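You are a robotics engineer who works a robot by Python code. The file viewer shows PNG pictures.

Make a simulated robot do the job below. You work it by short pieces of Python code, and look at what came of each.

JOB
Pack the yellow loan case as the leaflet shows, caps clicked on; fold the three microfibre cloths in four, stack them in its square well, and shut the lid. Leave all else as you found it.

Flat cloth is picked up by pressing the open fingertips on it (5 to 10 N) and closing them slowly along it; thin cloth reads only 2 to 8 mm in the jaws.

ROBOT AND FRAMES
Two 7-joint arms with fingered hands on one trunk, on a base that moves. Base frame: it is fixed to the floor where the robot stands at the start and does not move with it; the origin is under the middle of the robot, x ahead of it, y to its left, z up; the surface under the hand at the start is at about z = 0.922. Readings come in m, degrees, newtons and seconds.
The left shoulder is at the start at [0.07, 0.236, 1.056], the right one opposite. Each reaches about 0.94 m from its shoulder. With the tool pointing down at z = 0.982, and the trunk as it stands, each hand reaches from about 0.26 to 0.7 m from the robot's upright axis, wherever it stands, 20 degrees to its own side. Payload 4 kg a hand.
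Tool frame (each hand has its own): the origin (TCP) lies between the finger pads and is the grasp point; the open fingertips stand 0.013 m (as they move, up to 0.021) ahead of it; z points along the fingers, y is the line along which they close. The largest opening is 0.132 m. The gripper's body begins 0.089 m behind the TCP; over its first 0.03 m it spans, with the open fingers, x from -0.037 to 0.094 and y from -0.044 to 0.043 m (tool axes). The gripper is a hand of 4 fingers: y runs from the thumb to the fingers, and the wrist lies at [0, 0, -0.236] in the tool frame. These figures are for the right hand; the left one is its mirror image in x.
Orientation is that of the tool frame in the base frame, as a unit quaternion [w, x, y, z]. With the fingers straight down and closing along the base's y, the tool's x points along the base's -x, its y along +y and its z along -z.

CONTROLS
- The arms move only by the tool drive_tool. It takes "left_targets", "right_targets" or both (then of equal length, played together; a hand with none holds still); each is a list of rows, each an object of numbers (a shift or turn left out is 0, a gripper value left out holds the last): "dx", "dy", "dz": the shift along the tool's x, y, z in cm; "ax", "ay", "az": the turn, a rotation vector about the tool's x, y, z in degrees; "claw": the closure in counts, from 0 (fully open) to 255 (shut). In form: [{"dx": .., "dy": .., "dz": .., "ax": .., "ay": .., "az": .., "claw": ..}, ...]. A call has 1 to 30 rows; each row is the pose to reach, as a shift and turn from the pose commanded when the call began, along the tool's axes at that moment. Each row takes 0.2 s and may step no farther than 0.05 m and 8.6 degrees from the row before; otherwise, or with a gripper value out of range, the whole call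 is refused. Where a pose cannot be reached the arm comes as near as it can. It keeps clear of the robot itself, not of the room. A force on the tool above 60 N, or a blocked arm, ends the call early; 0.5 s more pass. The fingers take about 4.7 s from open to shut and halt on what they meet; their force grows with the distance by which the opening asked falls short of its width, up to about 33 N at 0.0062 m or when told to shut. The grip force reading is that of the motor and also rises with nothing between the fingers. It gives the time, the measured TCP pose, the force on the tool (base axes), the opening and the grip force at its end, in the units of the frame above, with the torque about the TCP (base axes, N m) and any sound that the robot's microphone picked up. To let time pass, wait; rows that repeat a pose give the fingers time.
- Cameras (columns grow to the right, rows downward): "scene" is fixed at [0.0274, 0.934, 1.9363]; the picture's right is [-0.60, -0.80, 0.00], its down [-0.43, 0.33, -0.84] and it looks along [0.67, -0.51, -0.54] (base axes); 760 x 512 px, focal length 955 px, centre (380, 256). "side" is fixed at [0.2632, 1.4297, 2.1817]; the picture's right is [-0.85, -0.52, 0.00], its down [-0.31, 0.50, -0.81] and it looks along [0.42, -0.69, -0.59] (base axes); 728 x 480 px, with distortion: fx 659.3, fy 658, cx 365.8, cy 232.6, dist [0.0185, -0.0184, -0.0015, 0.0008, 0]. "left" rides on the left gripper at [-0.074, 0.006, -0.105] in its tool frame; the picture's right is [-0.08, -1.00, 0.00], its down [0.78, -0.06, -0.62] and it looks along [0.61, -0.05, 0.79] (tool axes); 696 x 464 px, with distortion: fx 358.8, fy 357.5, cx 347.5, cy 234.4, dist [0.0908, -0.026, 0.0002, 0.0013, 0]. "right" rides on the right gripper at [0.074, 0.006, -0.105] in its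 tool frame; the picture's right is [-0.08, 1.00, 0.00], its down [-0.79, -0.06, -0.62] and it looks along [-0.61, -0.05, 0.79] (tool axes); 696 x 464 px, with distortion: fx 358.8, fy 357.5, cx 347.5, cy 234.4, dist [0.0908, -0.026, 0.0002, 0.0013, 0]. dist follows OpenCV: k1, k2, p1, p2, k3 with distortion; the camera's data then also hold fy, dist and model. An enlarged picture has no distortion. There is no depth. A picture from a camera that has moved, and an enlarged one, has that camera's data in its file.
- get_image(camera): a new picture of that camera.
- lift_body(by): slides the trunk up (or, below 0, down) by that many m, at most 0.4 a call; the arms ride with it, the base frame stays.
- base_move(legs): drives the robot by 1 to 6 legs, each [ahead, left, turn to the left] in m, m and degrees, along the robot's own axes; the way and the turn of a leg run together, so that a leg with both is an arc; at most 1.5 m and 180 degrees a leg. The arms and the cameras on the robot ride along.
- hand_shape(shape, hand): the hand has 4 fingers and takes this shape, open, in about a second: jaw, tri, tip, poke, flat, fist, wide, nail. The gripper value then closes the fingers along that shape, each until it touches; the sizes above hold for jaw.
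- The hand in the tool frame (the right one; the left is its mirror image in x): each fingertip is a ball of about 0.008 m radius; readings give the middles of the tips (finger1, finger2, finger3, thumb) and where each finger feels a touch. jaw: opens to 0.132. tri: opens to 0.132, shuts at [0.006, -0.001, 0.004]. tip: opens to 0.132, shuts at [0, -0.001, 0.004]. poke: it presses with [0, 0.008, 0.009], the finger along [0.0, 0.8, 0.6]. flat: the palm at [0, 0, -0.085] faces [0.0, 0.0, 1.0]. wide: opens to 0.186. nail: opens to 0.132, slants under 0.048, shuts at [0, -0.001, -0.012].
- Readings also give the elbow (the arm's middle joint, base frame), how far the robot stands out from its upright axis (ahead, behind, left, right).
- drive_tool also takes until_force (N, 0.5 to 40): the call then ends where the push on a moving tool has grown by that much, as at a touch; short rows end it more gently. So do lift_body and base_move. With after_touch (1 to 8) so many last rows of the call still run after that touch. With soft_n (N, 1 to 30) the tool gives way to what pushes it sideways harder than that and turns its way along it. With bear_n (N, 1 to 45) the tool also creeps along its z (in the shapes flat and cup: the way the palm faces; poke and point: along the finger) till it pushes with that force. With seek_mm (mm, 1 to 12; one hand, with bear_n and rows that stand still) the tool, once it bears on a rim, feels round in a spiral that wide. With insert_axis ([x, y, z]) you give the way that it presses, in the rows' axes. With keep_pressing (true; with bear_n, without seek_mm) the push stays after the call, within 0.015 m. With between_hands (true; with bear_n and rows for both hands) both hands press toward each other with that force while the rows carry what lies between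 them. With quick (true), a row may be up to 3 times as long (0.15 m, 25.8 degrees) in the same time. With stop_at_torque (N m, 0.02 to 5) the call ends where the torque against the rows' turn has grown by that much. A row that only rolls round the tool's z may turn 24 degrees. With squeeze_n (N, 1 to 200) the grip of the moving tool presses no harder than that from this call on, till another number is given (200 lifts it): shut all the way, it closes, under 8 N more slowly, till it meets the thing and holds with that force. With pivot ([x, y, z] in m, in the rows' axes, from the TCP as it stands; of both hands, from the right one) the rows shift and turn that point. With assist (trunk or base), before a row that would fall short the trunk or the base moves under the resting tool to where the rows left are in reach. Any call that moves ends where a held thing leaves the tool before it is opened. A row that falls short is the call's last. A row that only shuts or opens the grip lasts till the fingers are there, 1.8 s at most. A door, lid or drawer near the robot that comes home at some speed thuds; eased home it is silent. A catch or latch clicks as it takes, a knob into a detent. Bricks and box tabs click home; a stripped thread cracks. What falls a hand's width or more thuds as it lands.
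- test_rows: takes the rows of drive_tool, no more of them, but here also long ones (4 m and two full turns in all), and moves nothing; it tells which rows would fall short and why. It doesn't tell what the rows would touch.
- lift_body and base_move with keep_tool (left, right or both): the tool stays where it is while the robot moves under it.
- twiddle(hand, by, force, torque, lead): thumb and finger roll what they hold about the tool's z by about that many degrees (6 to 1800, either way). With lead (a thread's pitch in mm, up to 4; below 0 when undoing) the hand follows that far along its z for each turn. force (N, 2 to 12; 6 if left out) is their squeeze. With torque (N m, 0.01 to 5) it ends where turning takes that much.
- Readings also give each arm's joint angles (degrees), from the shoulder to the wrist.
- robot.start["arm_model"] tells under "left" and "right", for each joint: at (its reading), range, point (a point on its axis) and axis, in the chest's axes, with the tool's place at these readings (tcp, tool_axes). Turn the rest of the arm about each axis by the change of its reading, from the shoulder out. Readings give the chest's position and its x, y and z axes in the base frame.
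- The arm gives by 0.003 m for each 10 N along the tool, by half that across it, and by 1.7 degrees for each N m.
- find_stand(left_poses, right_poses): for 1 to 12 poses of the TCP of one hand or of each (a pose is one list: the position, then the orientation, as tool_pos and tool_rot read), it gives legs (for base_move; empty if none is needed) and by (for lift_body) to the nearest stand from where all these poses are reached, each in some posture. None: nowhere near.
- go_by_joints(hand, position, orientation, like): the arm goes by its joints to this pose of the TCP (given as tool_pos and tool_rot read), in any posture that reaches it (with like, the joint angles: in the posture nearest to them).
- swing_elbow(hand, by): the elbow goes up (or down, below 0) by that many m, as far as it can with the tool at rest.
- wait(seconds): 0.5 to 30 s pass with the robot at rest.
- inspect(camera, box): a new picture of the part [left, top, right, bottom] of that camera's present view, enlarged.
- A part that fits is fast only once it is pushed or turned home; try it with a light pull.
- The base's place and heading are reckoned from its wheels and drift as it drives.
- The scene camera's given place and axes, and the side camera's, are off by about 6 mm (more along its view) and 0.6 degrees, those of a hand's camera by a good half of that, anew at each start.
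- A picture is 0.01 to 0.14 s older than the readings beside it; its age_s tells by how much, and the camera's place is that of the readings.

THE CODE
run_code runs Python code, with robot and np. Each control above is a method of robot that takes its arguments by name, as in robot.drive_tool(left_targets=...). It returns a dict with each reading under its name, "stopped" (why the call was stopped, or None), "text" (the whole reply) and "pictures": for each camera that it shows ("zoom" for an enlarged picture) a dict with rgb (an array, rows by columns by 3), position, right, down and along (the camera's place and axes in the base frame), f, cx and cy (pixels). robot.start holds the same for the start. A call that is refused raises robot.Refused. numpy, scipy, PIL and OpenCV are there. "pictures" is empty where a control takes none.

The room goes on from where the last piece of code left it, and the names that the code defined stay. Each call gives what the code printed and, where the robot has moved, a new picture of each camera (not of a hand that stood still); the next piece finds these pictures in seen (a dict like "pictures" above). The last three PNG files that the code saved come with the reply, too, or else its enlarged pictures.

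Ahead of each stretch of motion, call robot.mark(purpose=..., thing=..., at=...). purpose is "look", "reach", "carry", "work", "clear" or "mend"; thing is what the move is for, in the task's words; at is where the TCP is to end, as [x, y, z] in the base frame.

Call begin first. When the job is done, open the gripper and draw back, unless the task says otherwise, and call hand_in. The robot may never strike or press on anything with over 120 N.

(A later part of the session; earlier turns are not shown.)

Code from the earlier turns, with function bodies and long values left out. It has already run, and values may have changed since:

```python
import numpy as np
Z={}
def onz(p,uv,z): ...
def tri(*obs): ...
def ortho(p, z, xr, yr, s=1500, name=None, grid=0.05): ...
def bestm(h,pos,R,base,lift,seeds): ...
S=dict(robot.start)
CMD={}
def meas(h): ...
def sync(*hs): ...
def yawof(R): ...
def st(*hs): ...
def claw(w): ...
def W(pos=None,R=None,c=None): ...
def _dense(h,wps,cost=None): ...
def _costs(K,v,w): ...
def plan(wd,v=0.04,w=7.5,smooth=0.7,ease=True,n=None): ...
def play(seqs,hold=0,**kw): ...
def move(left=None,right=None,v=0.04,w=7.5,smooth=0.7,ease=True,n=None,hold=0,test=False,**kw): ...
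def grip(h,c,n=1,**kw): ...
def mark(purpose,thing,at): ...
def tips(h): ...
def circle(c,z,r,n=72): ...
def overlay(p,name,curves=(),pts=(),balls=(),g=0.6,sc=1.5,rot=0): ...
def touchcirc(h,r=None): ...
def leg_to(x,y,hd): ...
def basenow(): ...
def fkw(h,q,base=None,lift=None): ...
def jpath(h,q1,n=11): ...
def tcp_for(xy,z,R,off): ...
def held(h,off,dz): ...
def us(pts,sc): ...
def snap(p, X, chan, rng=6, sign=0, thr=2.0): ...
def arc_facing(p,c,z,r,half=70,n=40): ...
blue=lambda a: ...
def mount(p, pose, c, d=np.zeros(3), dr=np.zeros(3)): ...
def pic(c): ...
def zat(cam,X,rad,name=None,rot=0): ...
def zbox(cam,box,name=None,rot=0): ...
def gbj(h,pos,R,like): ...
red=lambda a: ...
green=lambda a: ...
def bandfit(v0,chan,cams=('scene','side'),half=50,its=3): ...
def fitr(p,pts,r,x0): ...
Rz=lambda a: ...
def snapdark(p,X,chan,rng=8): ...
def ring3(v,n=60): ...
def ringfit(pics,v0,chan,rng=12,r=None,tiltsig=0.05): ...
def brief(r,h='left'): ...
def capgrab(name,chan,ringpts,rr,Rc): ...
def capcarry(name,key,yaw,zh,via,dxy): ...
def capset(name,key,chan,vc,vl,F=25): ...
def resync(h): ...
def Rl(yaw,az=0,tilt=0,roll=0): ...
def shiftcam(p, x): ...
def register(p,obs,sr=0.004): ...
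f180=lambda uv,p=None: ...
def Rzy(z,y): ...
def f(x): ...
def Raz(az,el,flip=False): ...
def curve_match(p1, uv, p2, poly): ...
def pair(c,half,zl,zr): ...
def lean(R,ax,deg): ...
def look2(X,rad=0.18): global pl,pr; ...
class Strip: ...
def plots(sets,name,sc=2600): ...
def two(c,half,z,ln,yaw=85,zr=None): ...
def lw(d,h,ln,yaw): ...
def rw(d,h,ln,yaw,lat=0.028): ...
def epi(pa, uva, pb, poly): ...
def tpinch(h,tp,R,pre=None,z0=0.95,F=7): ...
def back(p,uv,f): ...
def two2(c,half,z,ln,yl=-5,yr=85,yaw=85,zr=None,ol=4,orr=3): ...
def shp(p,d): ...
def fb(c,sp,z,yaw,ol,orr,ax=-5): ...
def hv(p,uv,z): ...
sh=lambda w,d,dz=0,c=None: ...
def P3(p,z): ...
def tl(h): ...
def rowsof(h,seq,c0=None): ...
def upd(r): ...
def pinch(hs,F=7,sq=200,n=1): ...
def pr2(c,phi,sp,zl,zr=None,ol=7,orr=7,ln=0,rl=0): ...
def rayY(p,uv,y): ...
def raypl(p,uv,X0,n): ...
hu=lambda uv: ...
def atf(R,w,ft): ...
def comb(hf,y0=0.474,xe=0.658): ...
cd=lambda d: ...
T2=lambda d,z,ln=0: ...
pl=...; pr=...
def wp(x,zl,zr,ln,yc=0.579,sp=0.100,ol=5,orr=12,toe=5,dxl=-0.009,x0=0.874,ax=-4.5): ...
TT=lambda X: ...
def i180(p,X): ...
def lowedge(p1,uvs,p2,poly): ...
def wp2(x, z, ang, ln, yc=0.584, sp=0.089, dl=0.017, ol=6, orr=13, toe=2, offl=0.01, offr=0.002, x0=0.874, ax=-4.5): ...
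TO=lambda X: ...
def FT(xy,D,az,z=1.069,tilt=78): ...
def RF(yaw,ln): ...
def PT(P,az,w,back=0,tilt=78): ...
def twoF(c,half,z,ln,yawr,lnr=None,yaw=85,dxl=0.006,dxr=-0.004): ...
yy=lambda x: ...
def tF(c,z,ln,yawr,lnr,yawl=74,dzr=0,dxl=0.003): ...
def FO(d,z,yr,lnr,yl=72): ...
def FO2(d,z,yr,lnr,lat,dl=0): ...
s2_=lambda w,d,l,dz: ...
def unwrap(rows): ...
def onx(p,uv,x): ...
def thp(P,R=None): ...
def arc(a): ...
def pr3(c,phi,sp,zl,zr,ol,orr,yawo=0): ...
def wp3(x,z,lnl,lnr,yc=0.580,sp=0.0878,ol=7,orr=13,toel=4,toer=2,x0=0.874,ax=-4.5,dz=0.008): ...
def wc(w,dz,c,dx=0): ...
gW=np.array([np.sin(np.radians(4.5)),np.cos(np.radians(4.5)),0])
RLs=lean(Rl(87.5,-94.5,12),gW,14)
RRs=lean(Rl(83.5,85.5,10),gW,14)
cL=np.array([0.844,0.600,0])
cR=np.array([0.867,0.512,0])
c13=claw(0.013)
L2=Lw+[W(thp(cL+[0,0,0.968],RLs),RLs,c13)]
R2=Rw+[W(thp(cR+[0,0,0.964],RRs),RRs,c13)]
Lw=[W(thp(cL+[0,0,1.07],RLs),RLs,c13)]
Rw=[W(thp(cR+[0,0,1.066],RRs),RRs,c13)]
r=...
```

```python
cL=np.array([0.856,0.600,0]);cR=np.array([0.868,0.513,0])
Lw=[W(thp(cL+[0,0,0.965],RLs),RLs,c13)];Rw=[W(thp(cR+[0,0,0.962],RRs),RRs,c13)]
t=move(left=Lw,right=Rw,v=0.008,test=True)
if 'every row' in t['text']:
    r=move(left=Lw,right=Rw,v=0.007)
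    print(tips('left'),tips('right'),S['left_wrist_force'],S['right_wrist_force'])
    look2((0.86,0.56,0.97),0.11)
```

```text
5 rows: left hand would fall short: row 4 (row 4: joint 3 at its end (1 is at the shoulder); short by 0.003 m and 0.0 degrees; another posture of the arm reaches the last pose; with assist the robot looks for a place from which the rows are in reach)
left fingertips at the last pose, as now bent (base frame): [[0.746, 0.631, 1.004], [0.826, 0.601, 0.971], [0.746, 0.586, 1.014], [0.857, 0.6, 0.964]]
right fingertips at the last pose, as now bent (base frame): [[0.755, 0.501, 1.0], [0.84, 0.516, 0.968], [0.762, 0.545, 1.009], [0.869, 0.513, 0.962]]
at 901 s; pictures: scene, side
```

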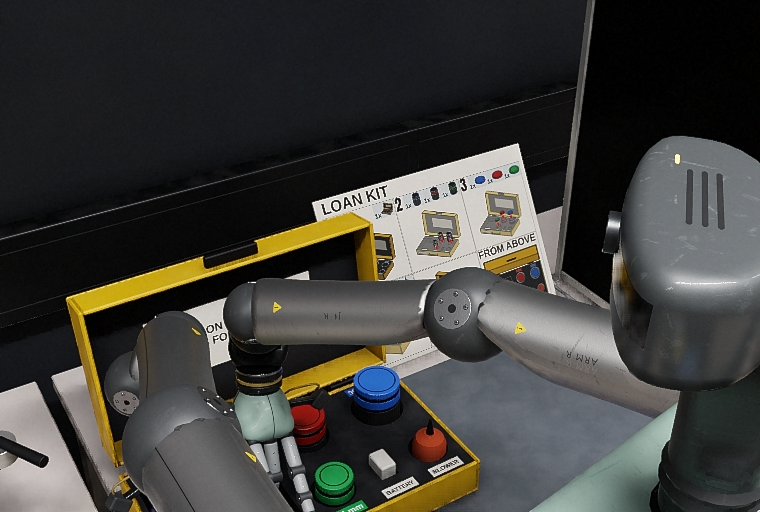

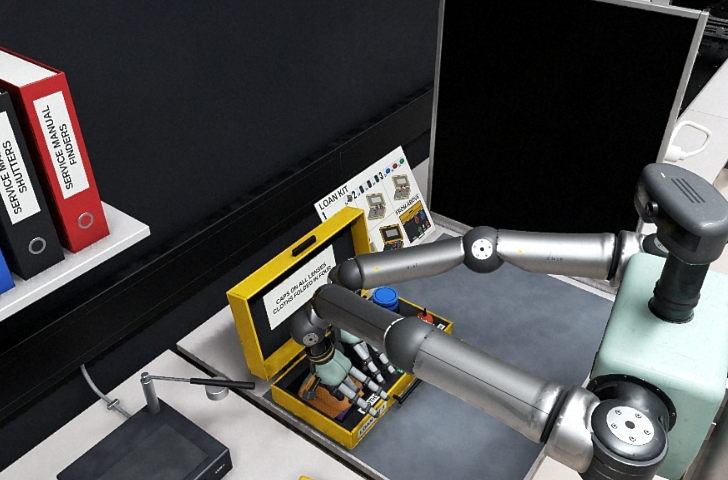

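```python
print(S['left_joint angles'],S['right_joint angles'])
for ln in (12,10.5):
    RLs=lean(Rl(87.5,-94.5,12),gW,ln)
    Lw=[W(thp(cL+[0,0,0.965],RLs),RLs,c13)]
    t=move(left=Lw+[W(thp(cL+[0,0.024,0.958],RLs),RLs,c13)],right=Rw+[W(thp(cR+[-0.023,0.019,0.956],RRs),RRs,c13)],v=0.008,test=True)
    if 'every row' in t['text']: break
if 'every row' in t['text']:
    r=move(left=Lw,right=Rw,v=0.007)
    print(tips('left'),tips('right'),S['left_wrist_force'],S['right_wrist_force'])
    look2((0.86,0.56,0.97),0.11)
```

```text
[93.6, -4.5, -137.6, 37.1, -62.4, 57.2, -45.3] [90.5, -10.5, -141.9, 28.3, -56.2, 61.2, -25.1]
9 rows: every row is in reach
left fingertips at the last pose, as now bent (base frame): [[0.745, 0.655, 0.993], [0.826, 0.625, 0.963], [0.744, 0.61, 1.003], [0.857, 0.624, 0.957]]
right fingertips at the last pose, as now bent (base frame): [[0.733, 0.52, 0.994], [0.817, 0.535, 0.962], [0.739, 0.564, 1.003], [0.846, 0.532, 0.956]]
[[0.745 0.632 0.999]
 [0.826 0.602 0.969]
 [0.745 0.587 1.01 ]
 [0.856 0.6   0.963]] [[0.756 0.5   1.   ]
 [0.84  0.518 0.967]
 [0.762 0.545 1.009]
 [0.868 0.513 0.961]] [-0.1, 0.0, 1.3] [-0.3, 0.7, -0.1]
at 902 s; pictures: scene, right, left, side, s2.png, l.png, r.png
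```

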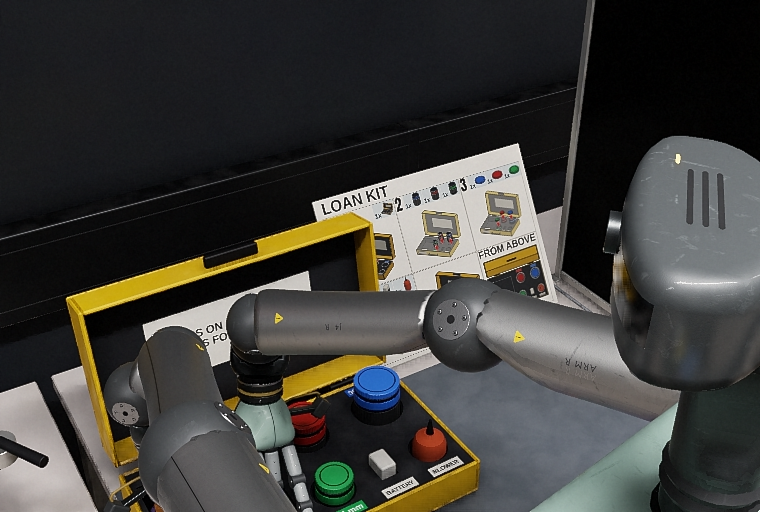

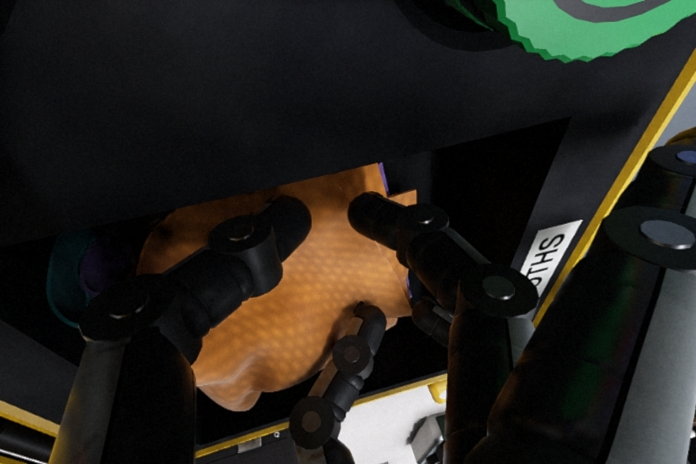

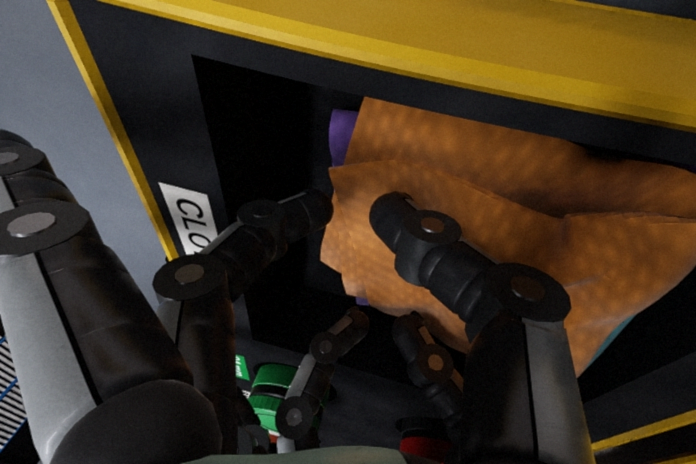

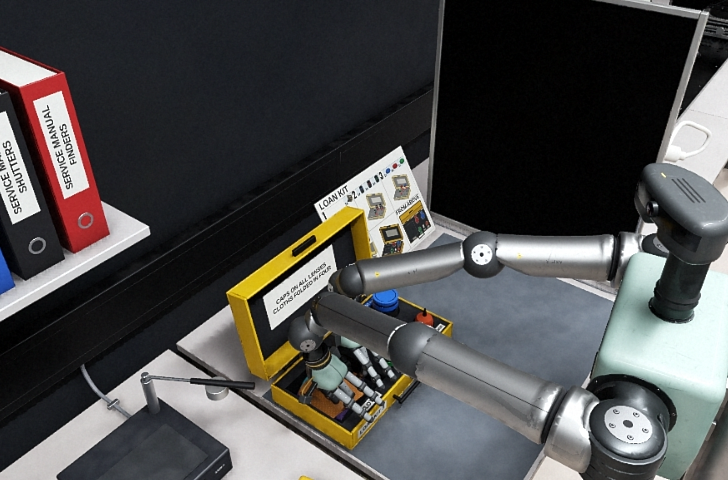

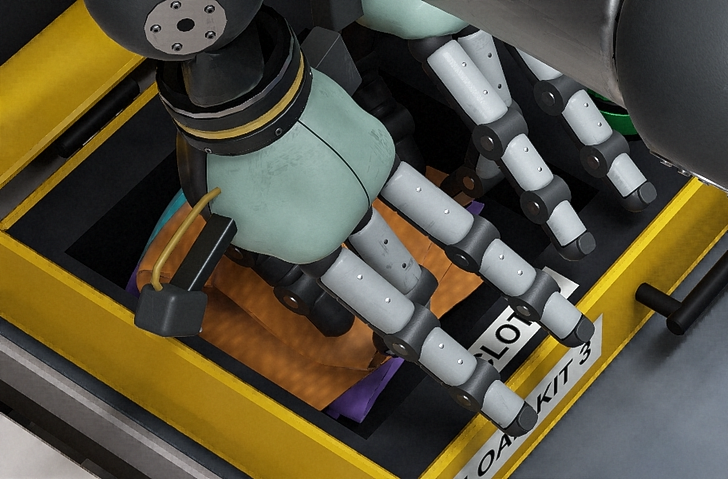

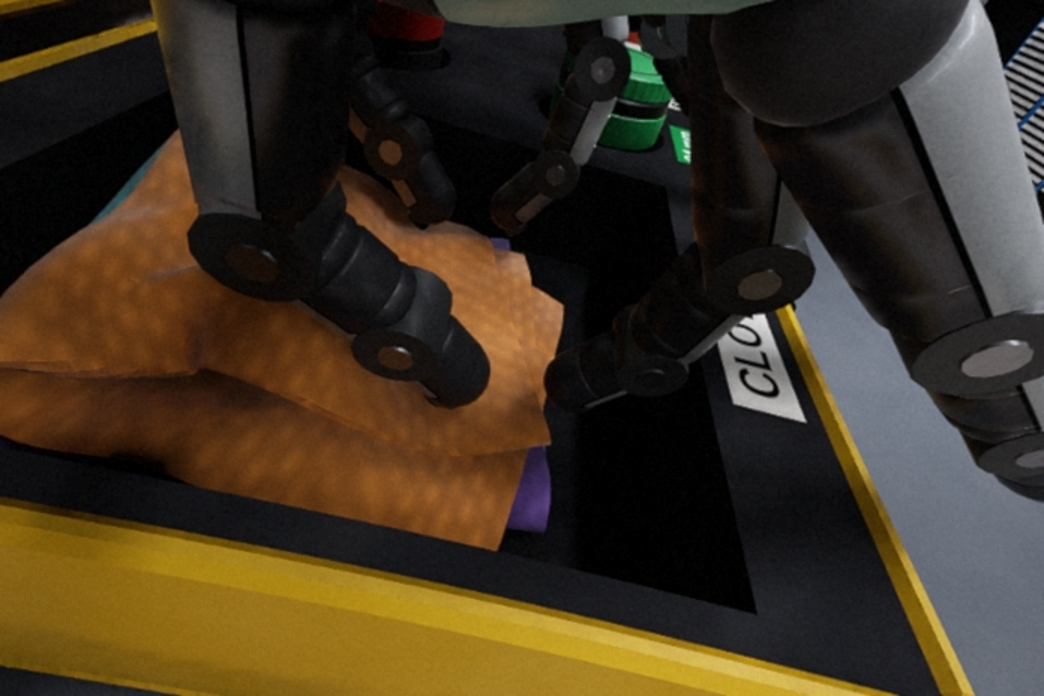

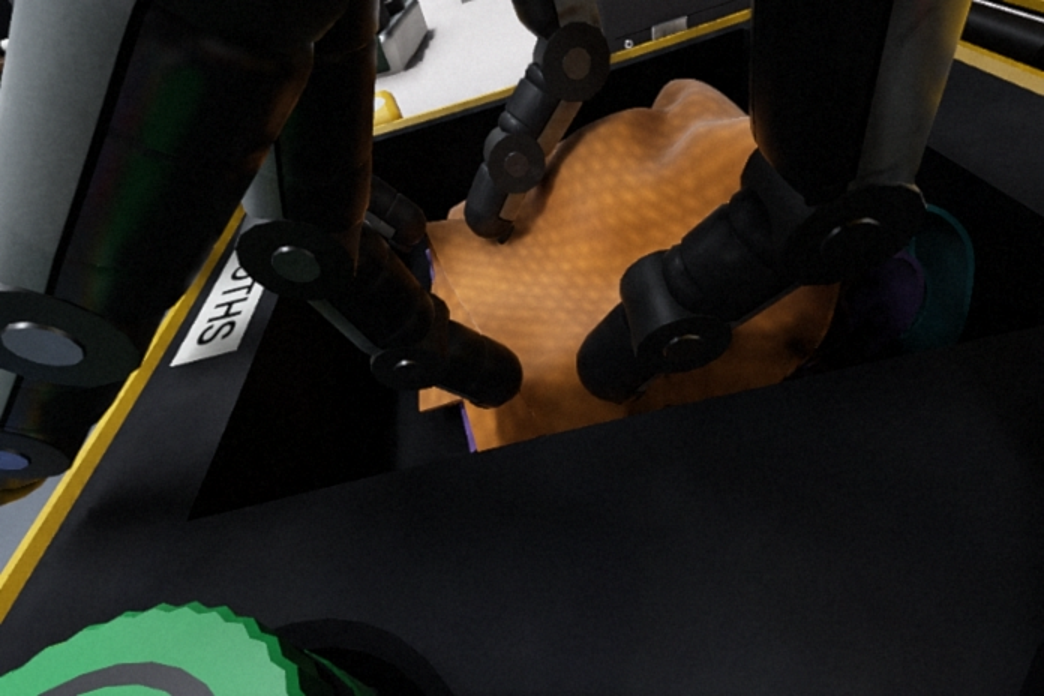

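```python
pl0,pr0=CMD['left'][0].copy(),CMD['right'][0].copy()
dL=np.array([-0.003,0.022,0]);dR=np.array([-0.024,0.019,0]);dz=np.array([0,0,-0.002])
mark('work','orange cloth',pr0+dR+dz)
r=move(left=[W(pl0+dz,RLs,c13),W(pl0+dz+dL*0.55,RLs,c13)],right=[W(pr0+dz,RRs,c13),W(pr0+dz+dR*0.55,RRs,c13)],v=0.003,smooth=0)
print(tips('left'),tips('right'),S['left_wrist_force'],S['right_wrist_force'])
look2((0.86,0.56,0.97),0.11)
```

```text
[[0.744 0.644 0.998]
 [0.824 0.614 0.967]
 [0.743 0.599 1.008]
 [0.855 0.612 0.961]] [[0.742 0.51  0.997]
 [0.826 0.527 0.965]
 [0.749 0.555 1.007]
 [0.855 0.523 0.959]] [-0.2, -0.3, 1.1] [0.2, 0.6, -0.2]
at 904 s; pictures: scene, right, left, side, s2.png, l.png, r.png
```

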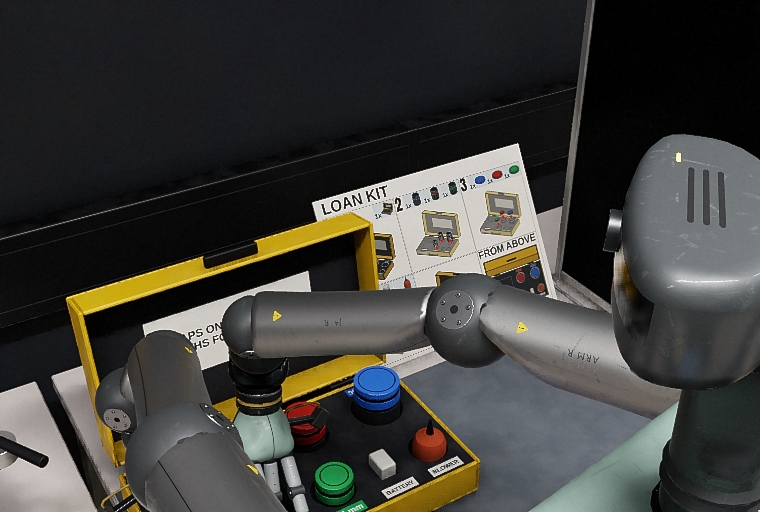

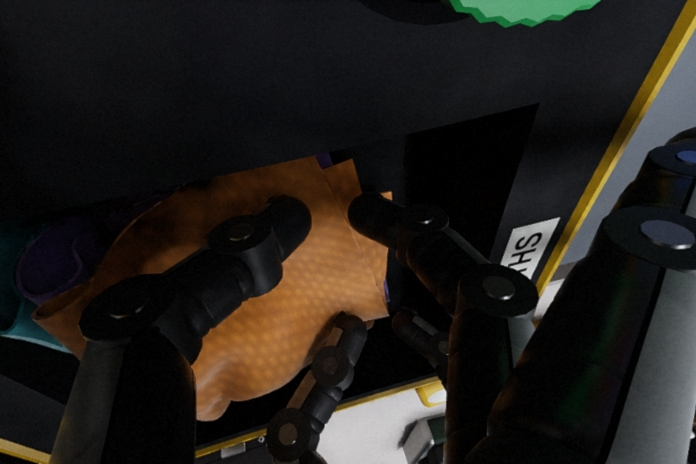

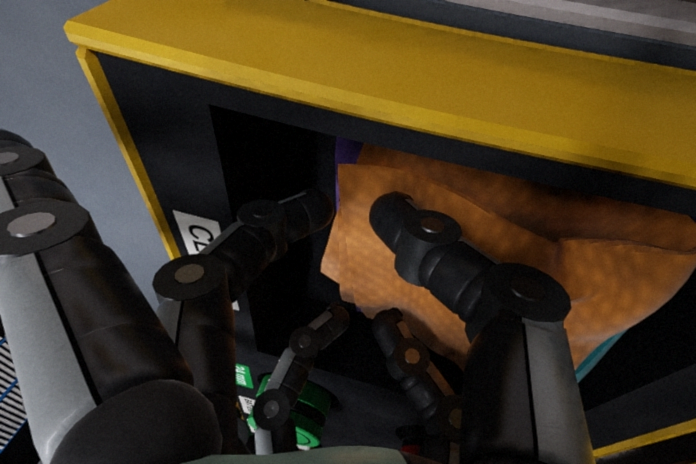

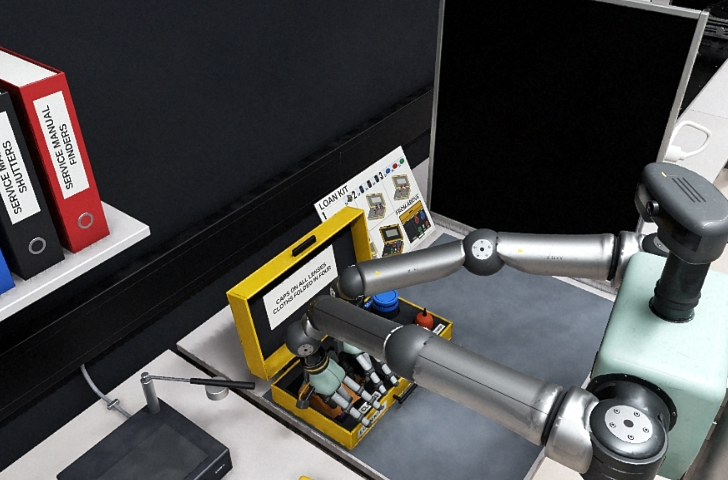

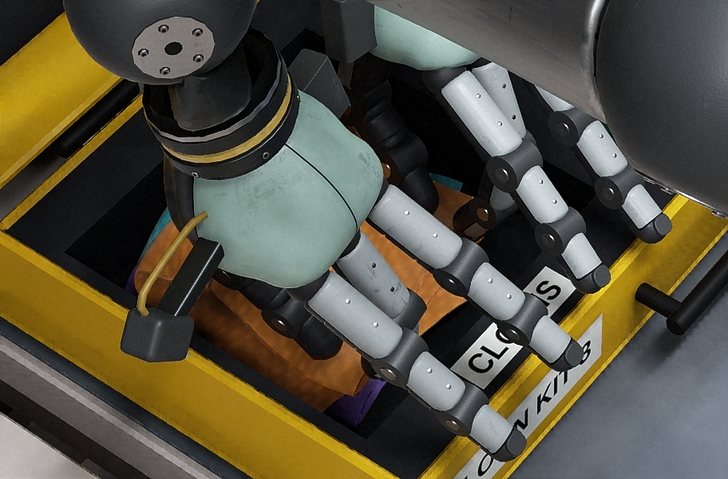

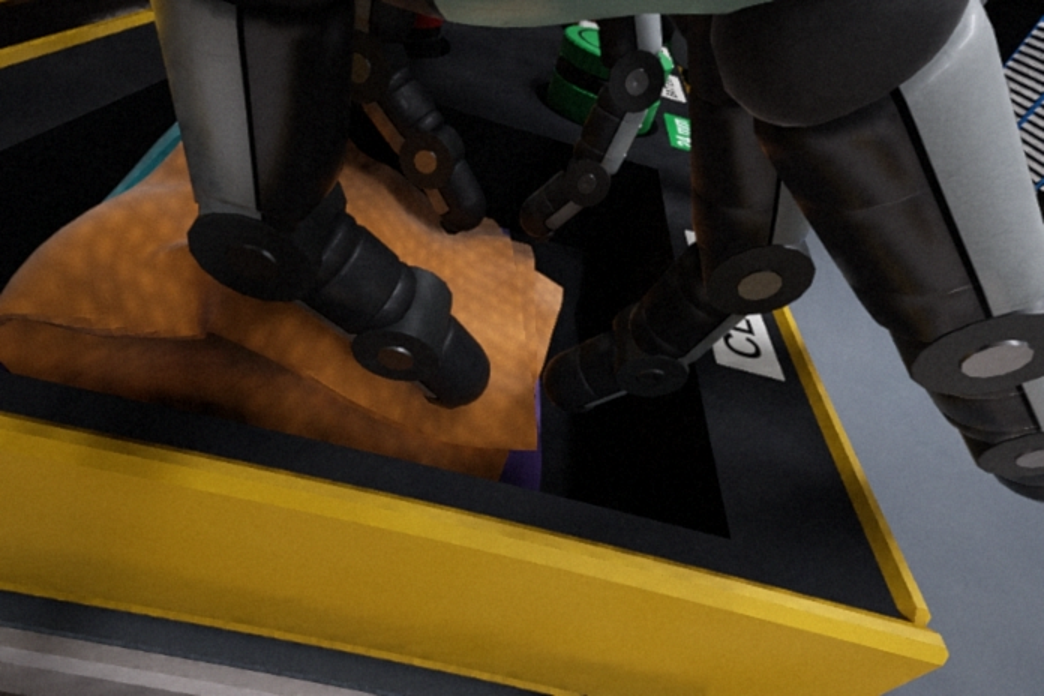

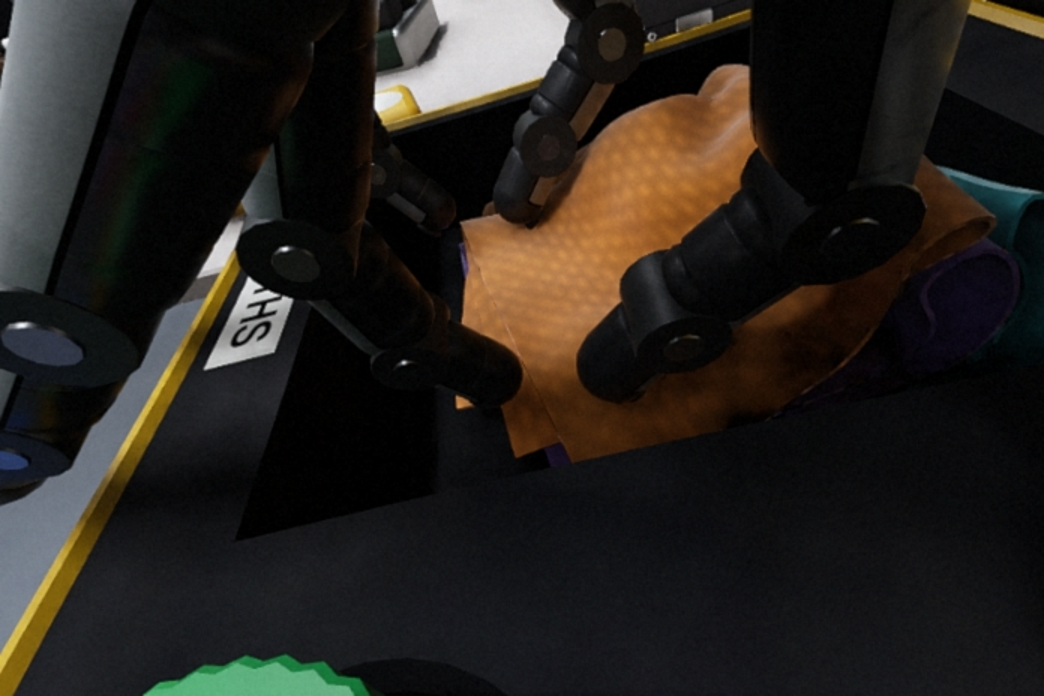

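```python
dzR=np.array([0,0,-0.0035])
r=move(left=[W(pl0+dz+dL*1.0,RLs,c13)],right=[W(pr0+dzR+np.array([-0.027,0.023,0]),RRs,c13)],v=0.003,smooth=0)
print(tips('left'),tips('right'),S['left_wrist_force'],S['right_wrist_force'])
look2((0.86,0.56,0.97),0.11)
```

```text
[[0.742 0.654 0.997]
 [0.823 0.624 0.967]
 [0.742 0.609 1.007]
 [0.854 0.622 0.961]] [[0.728 0.524 0.996]
 [0.812 0.541 0.964]
 [0.735 0.569 1.006]
 [0.841 0.536 0.958]] [0.8, -0.5, 1.1] [-0.1, 0.5, -0.1]
at 906 s; pictures: scene, right, left, side, s2.png, l.png, r.png
```

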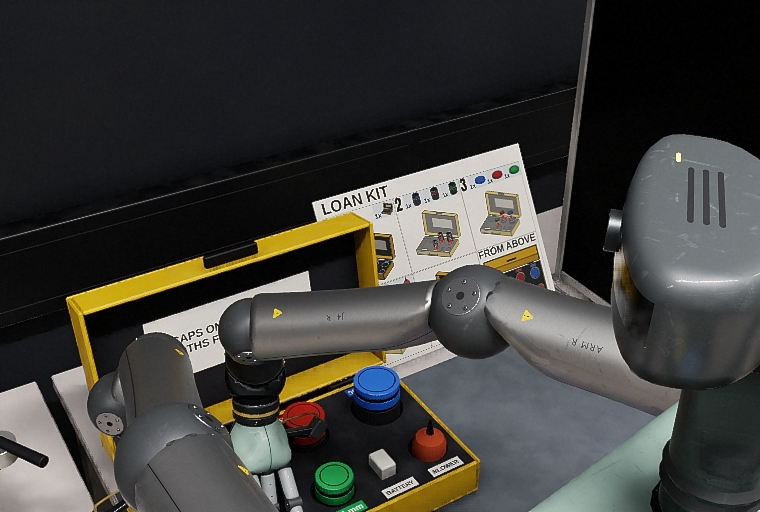

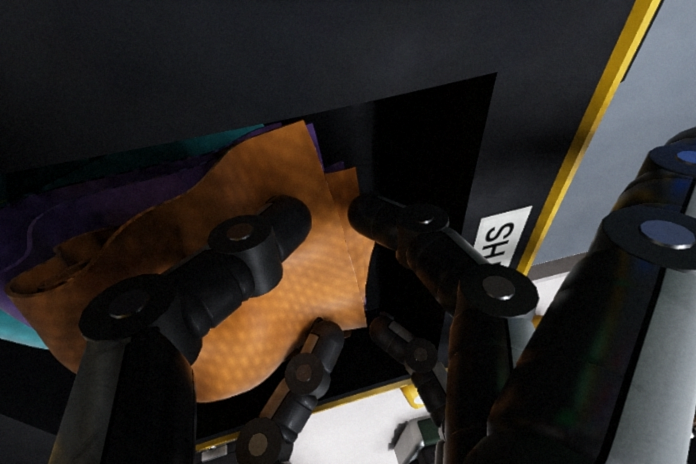

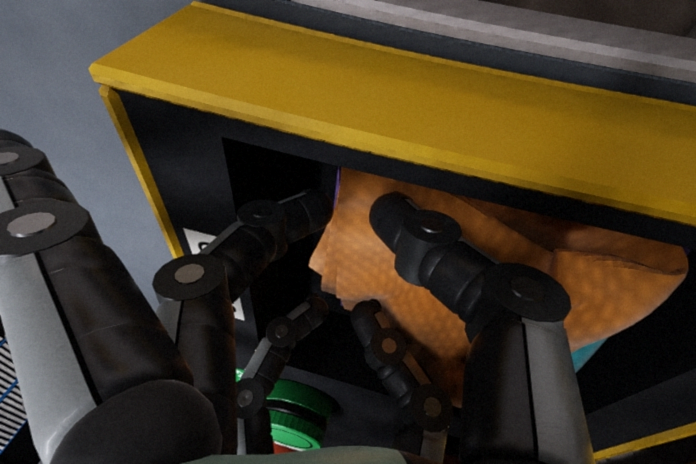

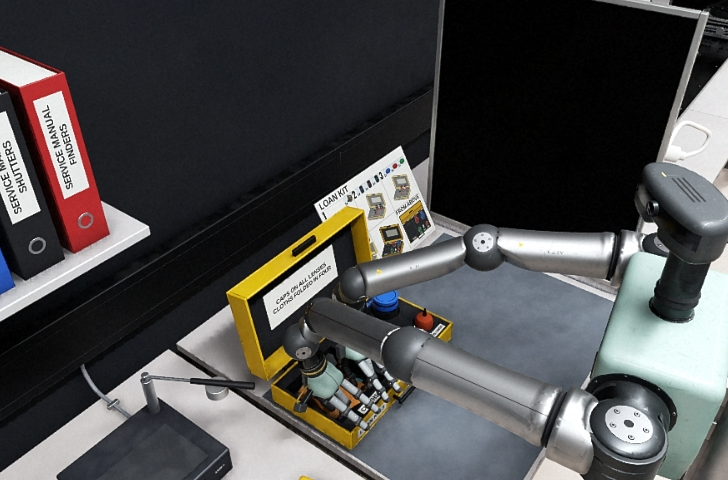

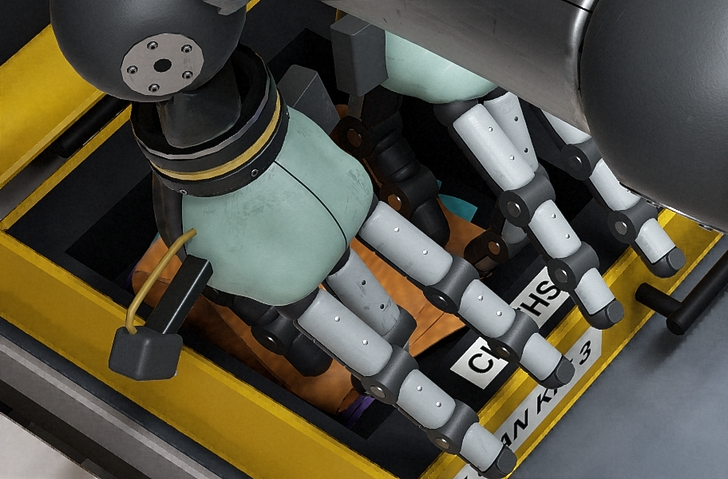

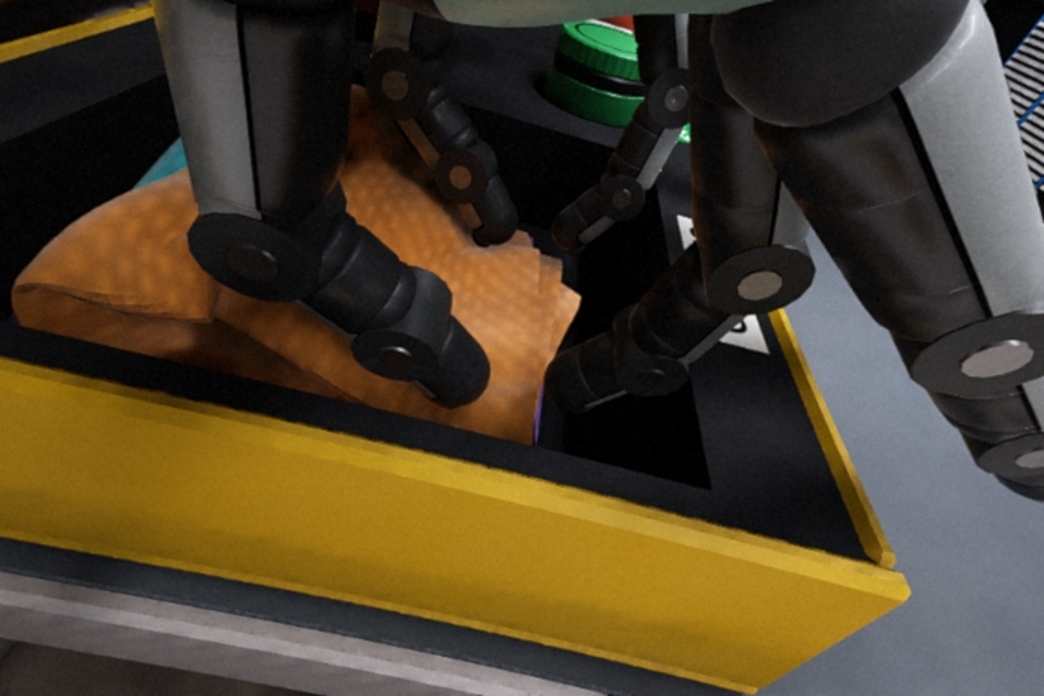

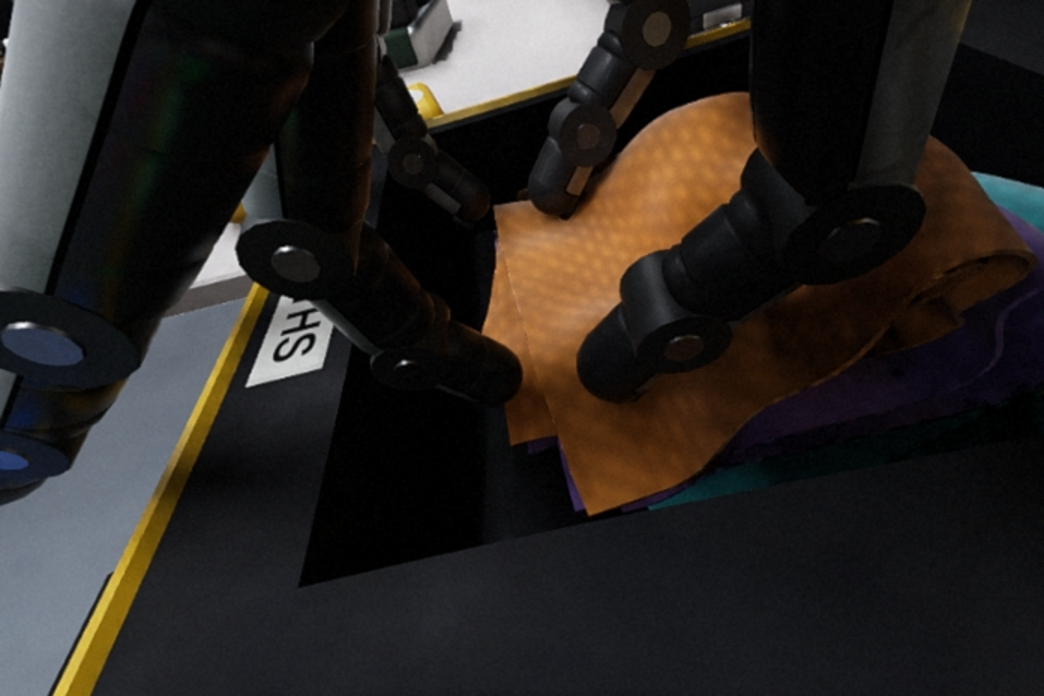

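```python
pl1,pr1=CMD['left'][0].copy(),CMD['right'][0].copy()
Lw=[W(pl1+[0,0,0.03],RLs,c13),W((0.80,0.655,1.10),lean(Rl(87.5,-94.5,10),gW,2),c13)]
Rw=[W(pr1+[0,0,0.03],RRs,c13),W((0.82,0.515,1.115),lean(Rl(83.5,85.5,4),gW,-2),c13)]
t=move(left=Lw,right=Rw,v=0.02,test=True)
if 'every row' in t['text']:
    mark('clear','orange cloth',Rw[-1][0])
    r=move(left=Lw,right=Rw,v=0.02)
    print(meas('left')[0],meas('right')[0])
    look2((0.875,0.575,0.97),0.11)
    ortho(pl,0.958,(0.77,0.99),(0.46,0.68),3800,'ol.png',0.02)
    ortho(pr,0.958,(0.77,0.99),(0.46,0.68),3800,'or.png',0.02)
    Z['s2']=zat('side',np.array([0.875,0.575,0.97]),0.11,'s2.png')
```

```text
10 rows: every row is in reach
left fingertips at the last pose, as now bent (base frame): [[0.7, 0.685, 1.111], [0.785, 0.655, 1.095], [0.697, 0.639, 1.12], [0.816, 0.654, 1.095]]
right fingertips at the last pose, as now bent (base frame): [[0.716, 0.503, 1.12], [0.806, 0.517, 1.109], [0.72, 0.548, 1.125], [0.835, 0.513, 1.112]]
[0.8   0.655 1.099] [0.819 0.515 1.115]
at 909 s; pictures: scene, right, left, side, ol.png, or.png, s2.png
```

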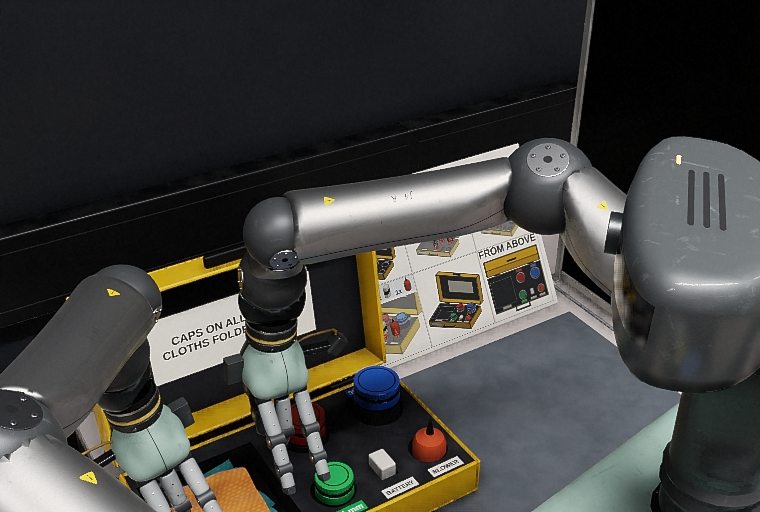

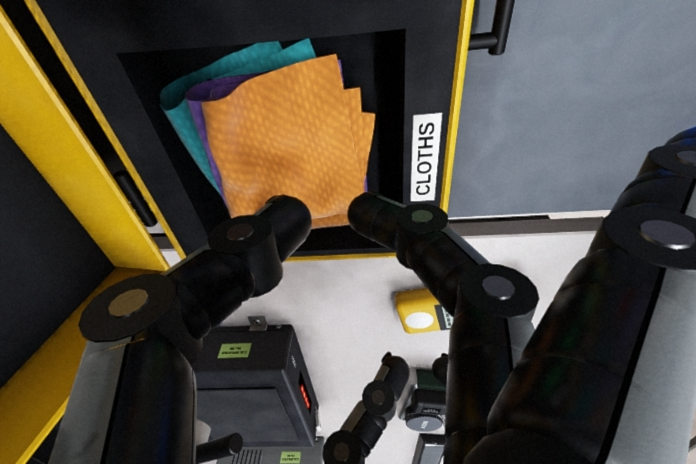

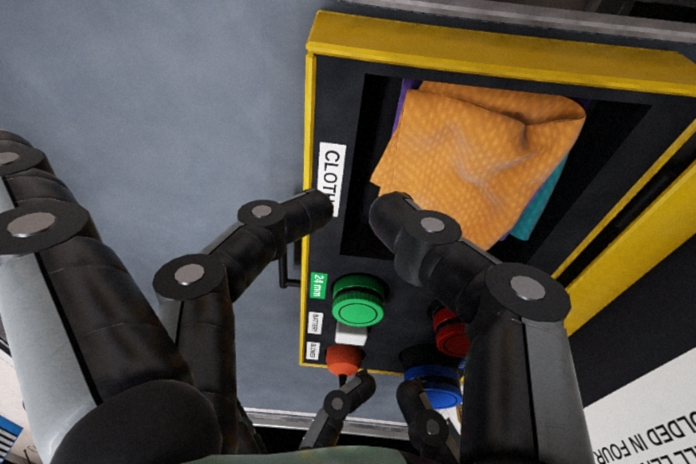

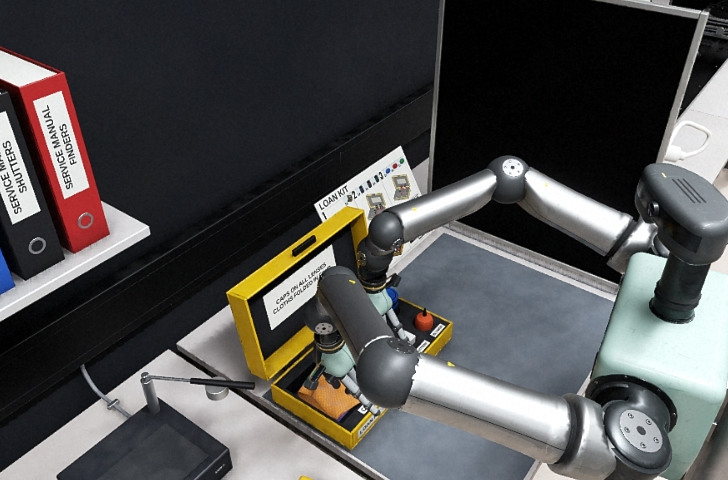

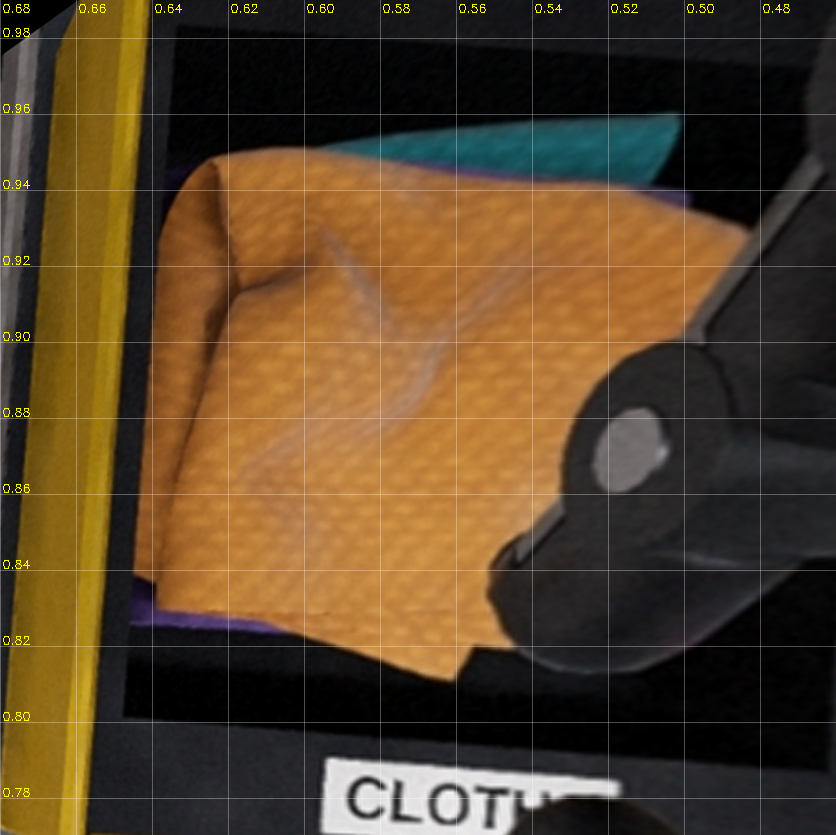

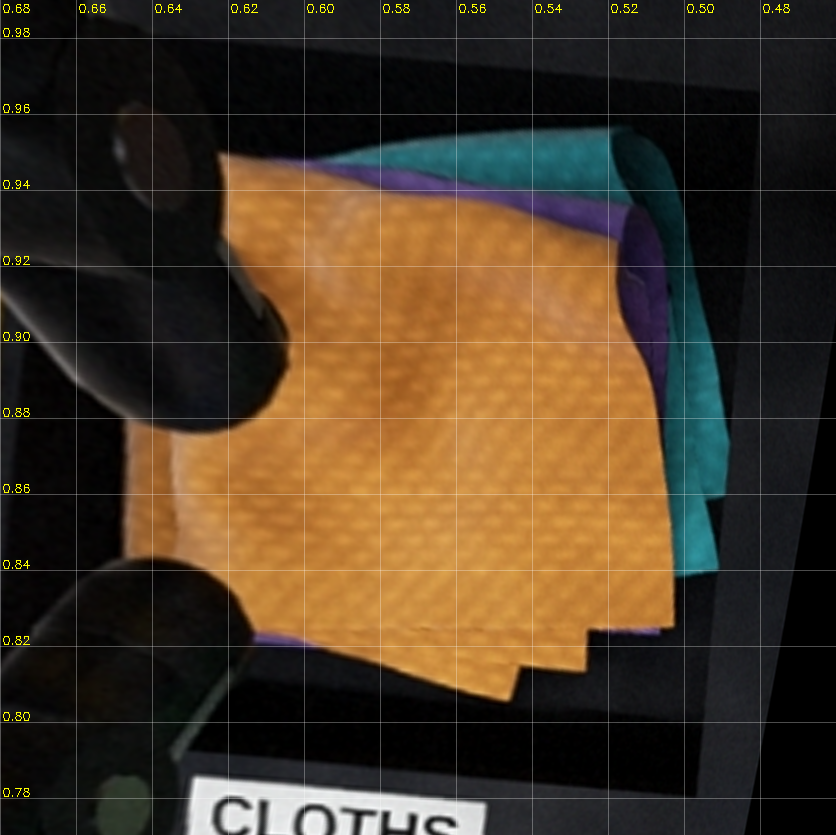

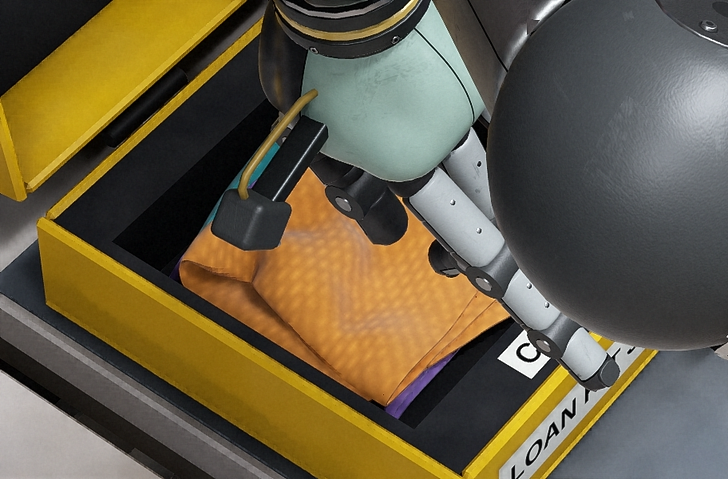

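```python
print('fold R top',tri((pr,(202,103)),(pl,(484,251))))
print('fold L',tri((pl,(583,108)),(Z['s2'],(182,262))))
print('kink',tri((pl,(526,125)),(Z['s2'],(252,284))))
Z['b']=zat('right',np.array([0.885,0.55,0.96]),0.09,'b.png',180)
Z['c']=zat('side',np.array([1.05,0.425,1.2]),0.09,'c.png')
Z['a']=zat('left',np.array([0.885,0.58,0.96]),0.09,'a.png',180)
```

```text
fold R top (array([0.914, 0.51 , 0.983]), array([0., 0.]))
fold L (array([0.906, 0.663, 1.022]), array([0.001, 0.001]))
kink (array([0.902, 0.626, 0.976]), array([0.003, 0.003]))
at 909 s; pictures: b.png, c.png, a.png
```

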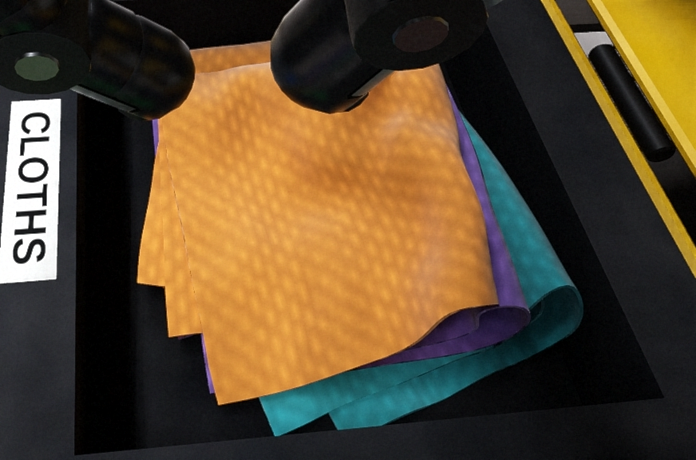

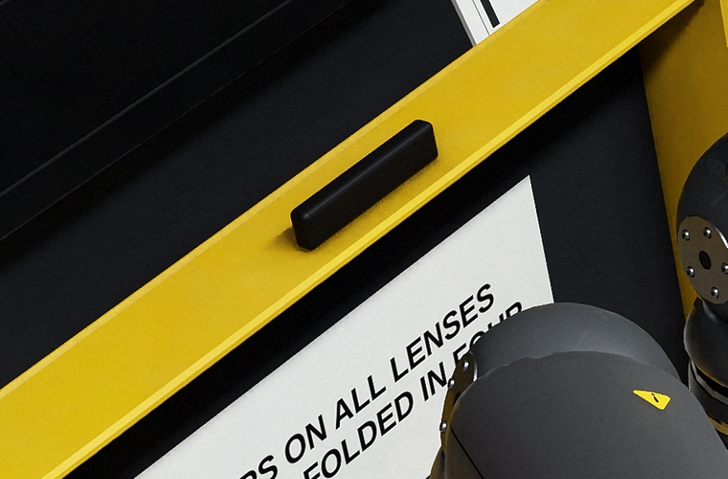

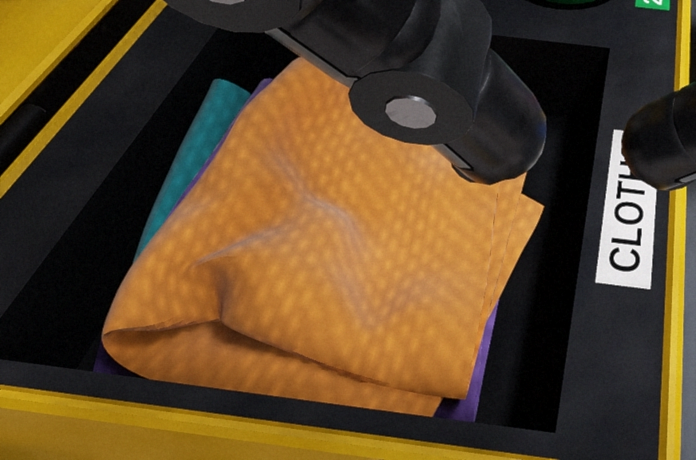

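```python
A0=np.array([1.011,0.206,1.218]);A1=np.array([1.050,0.645,1.219]);B0=np.array([1.070,0.202,1.208])
hy=(A1-A0)/np.linalg.norm(A1-A0);dd=B0-A0;dd-=hy*(dd@hy);dd/=np.linalg.norm(dd);nn=np.cross(dd,hy)
print(hy,dd,nn)
def onpl(p,uv,P,n):
    o=np.array(p['position']);d=onz(p,uv,0.5)-o
    return o+d*((P-o)@n)/(d@n)
def loc(X): return np.array([(X-A0)@dd,(X-A0)@hy,(X-A0)@nn]).round(4)
for nm,uv in dict(baseL=(305,250),baseR=(437,158),rim=(400,215),outer=(350,130)).items(): 
    X=onpl(Z['c'],uv,A0,nn);print(nm,X.round(4),loc(X))
bl=onpl(Z['c'],(305,250),A0,nn)
for nm,uv in dict(topLF=(303,222),topLB=(290,212),baseLB=(297,244)).items():
    X=onpl(Z['c'],uv,bl,hy);print(nm,X.round(4),loc(X))
Z['h1']=zat('side',np.array([1.0,0.58,0.985]),0.08,'h1.png')
Z['h2']=zat('right',np.array([1.0,0.58,0.985]),0.08,'h2.png',180)
Z['h3']=zat('left',np.array([1.0,0.55,0.985]),0.10,'h3.png',180)
```

```text
[0.088 0.996 0.002] [ 0.982 -0.087 -0.167] [ 0.166 -0.017  0.986]
baseL [1.053 0.46  1.215] [ 0.019  0.257 -0.   ]
baseR [1.043 0.382 1.216] [ 0.016  0.178 -0.   ]
rim [1.031 0.425 1.218] [ 0.001  0.22  -0.   ]
outer [1.092 0.376 1.207] [ 0.066  0.177 -0.   ]
topLF [1.053 0.46  1.23 ] [0.017 0.257 0.014]
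topLB [1.059 0.459 1.231] [0.023 0.257 0.017]
baseLB [1.057 0.46  1.216] [0.023 0.257 0.002]
at 909 s; pictures: h1.png, h2.png, h3.png
```

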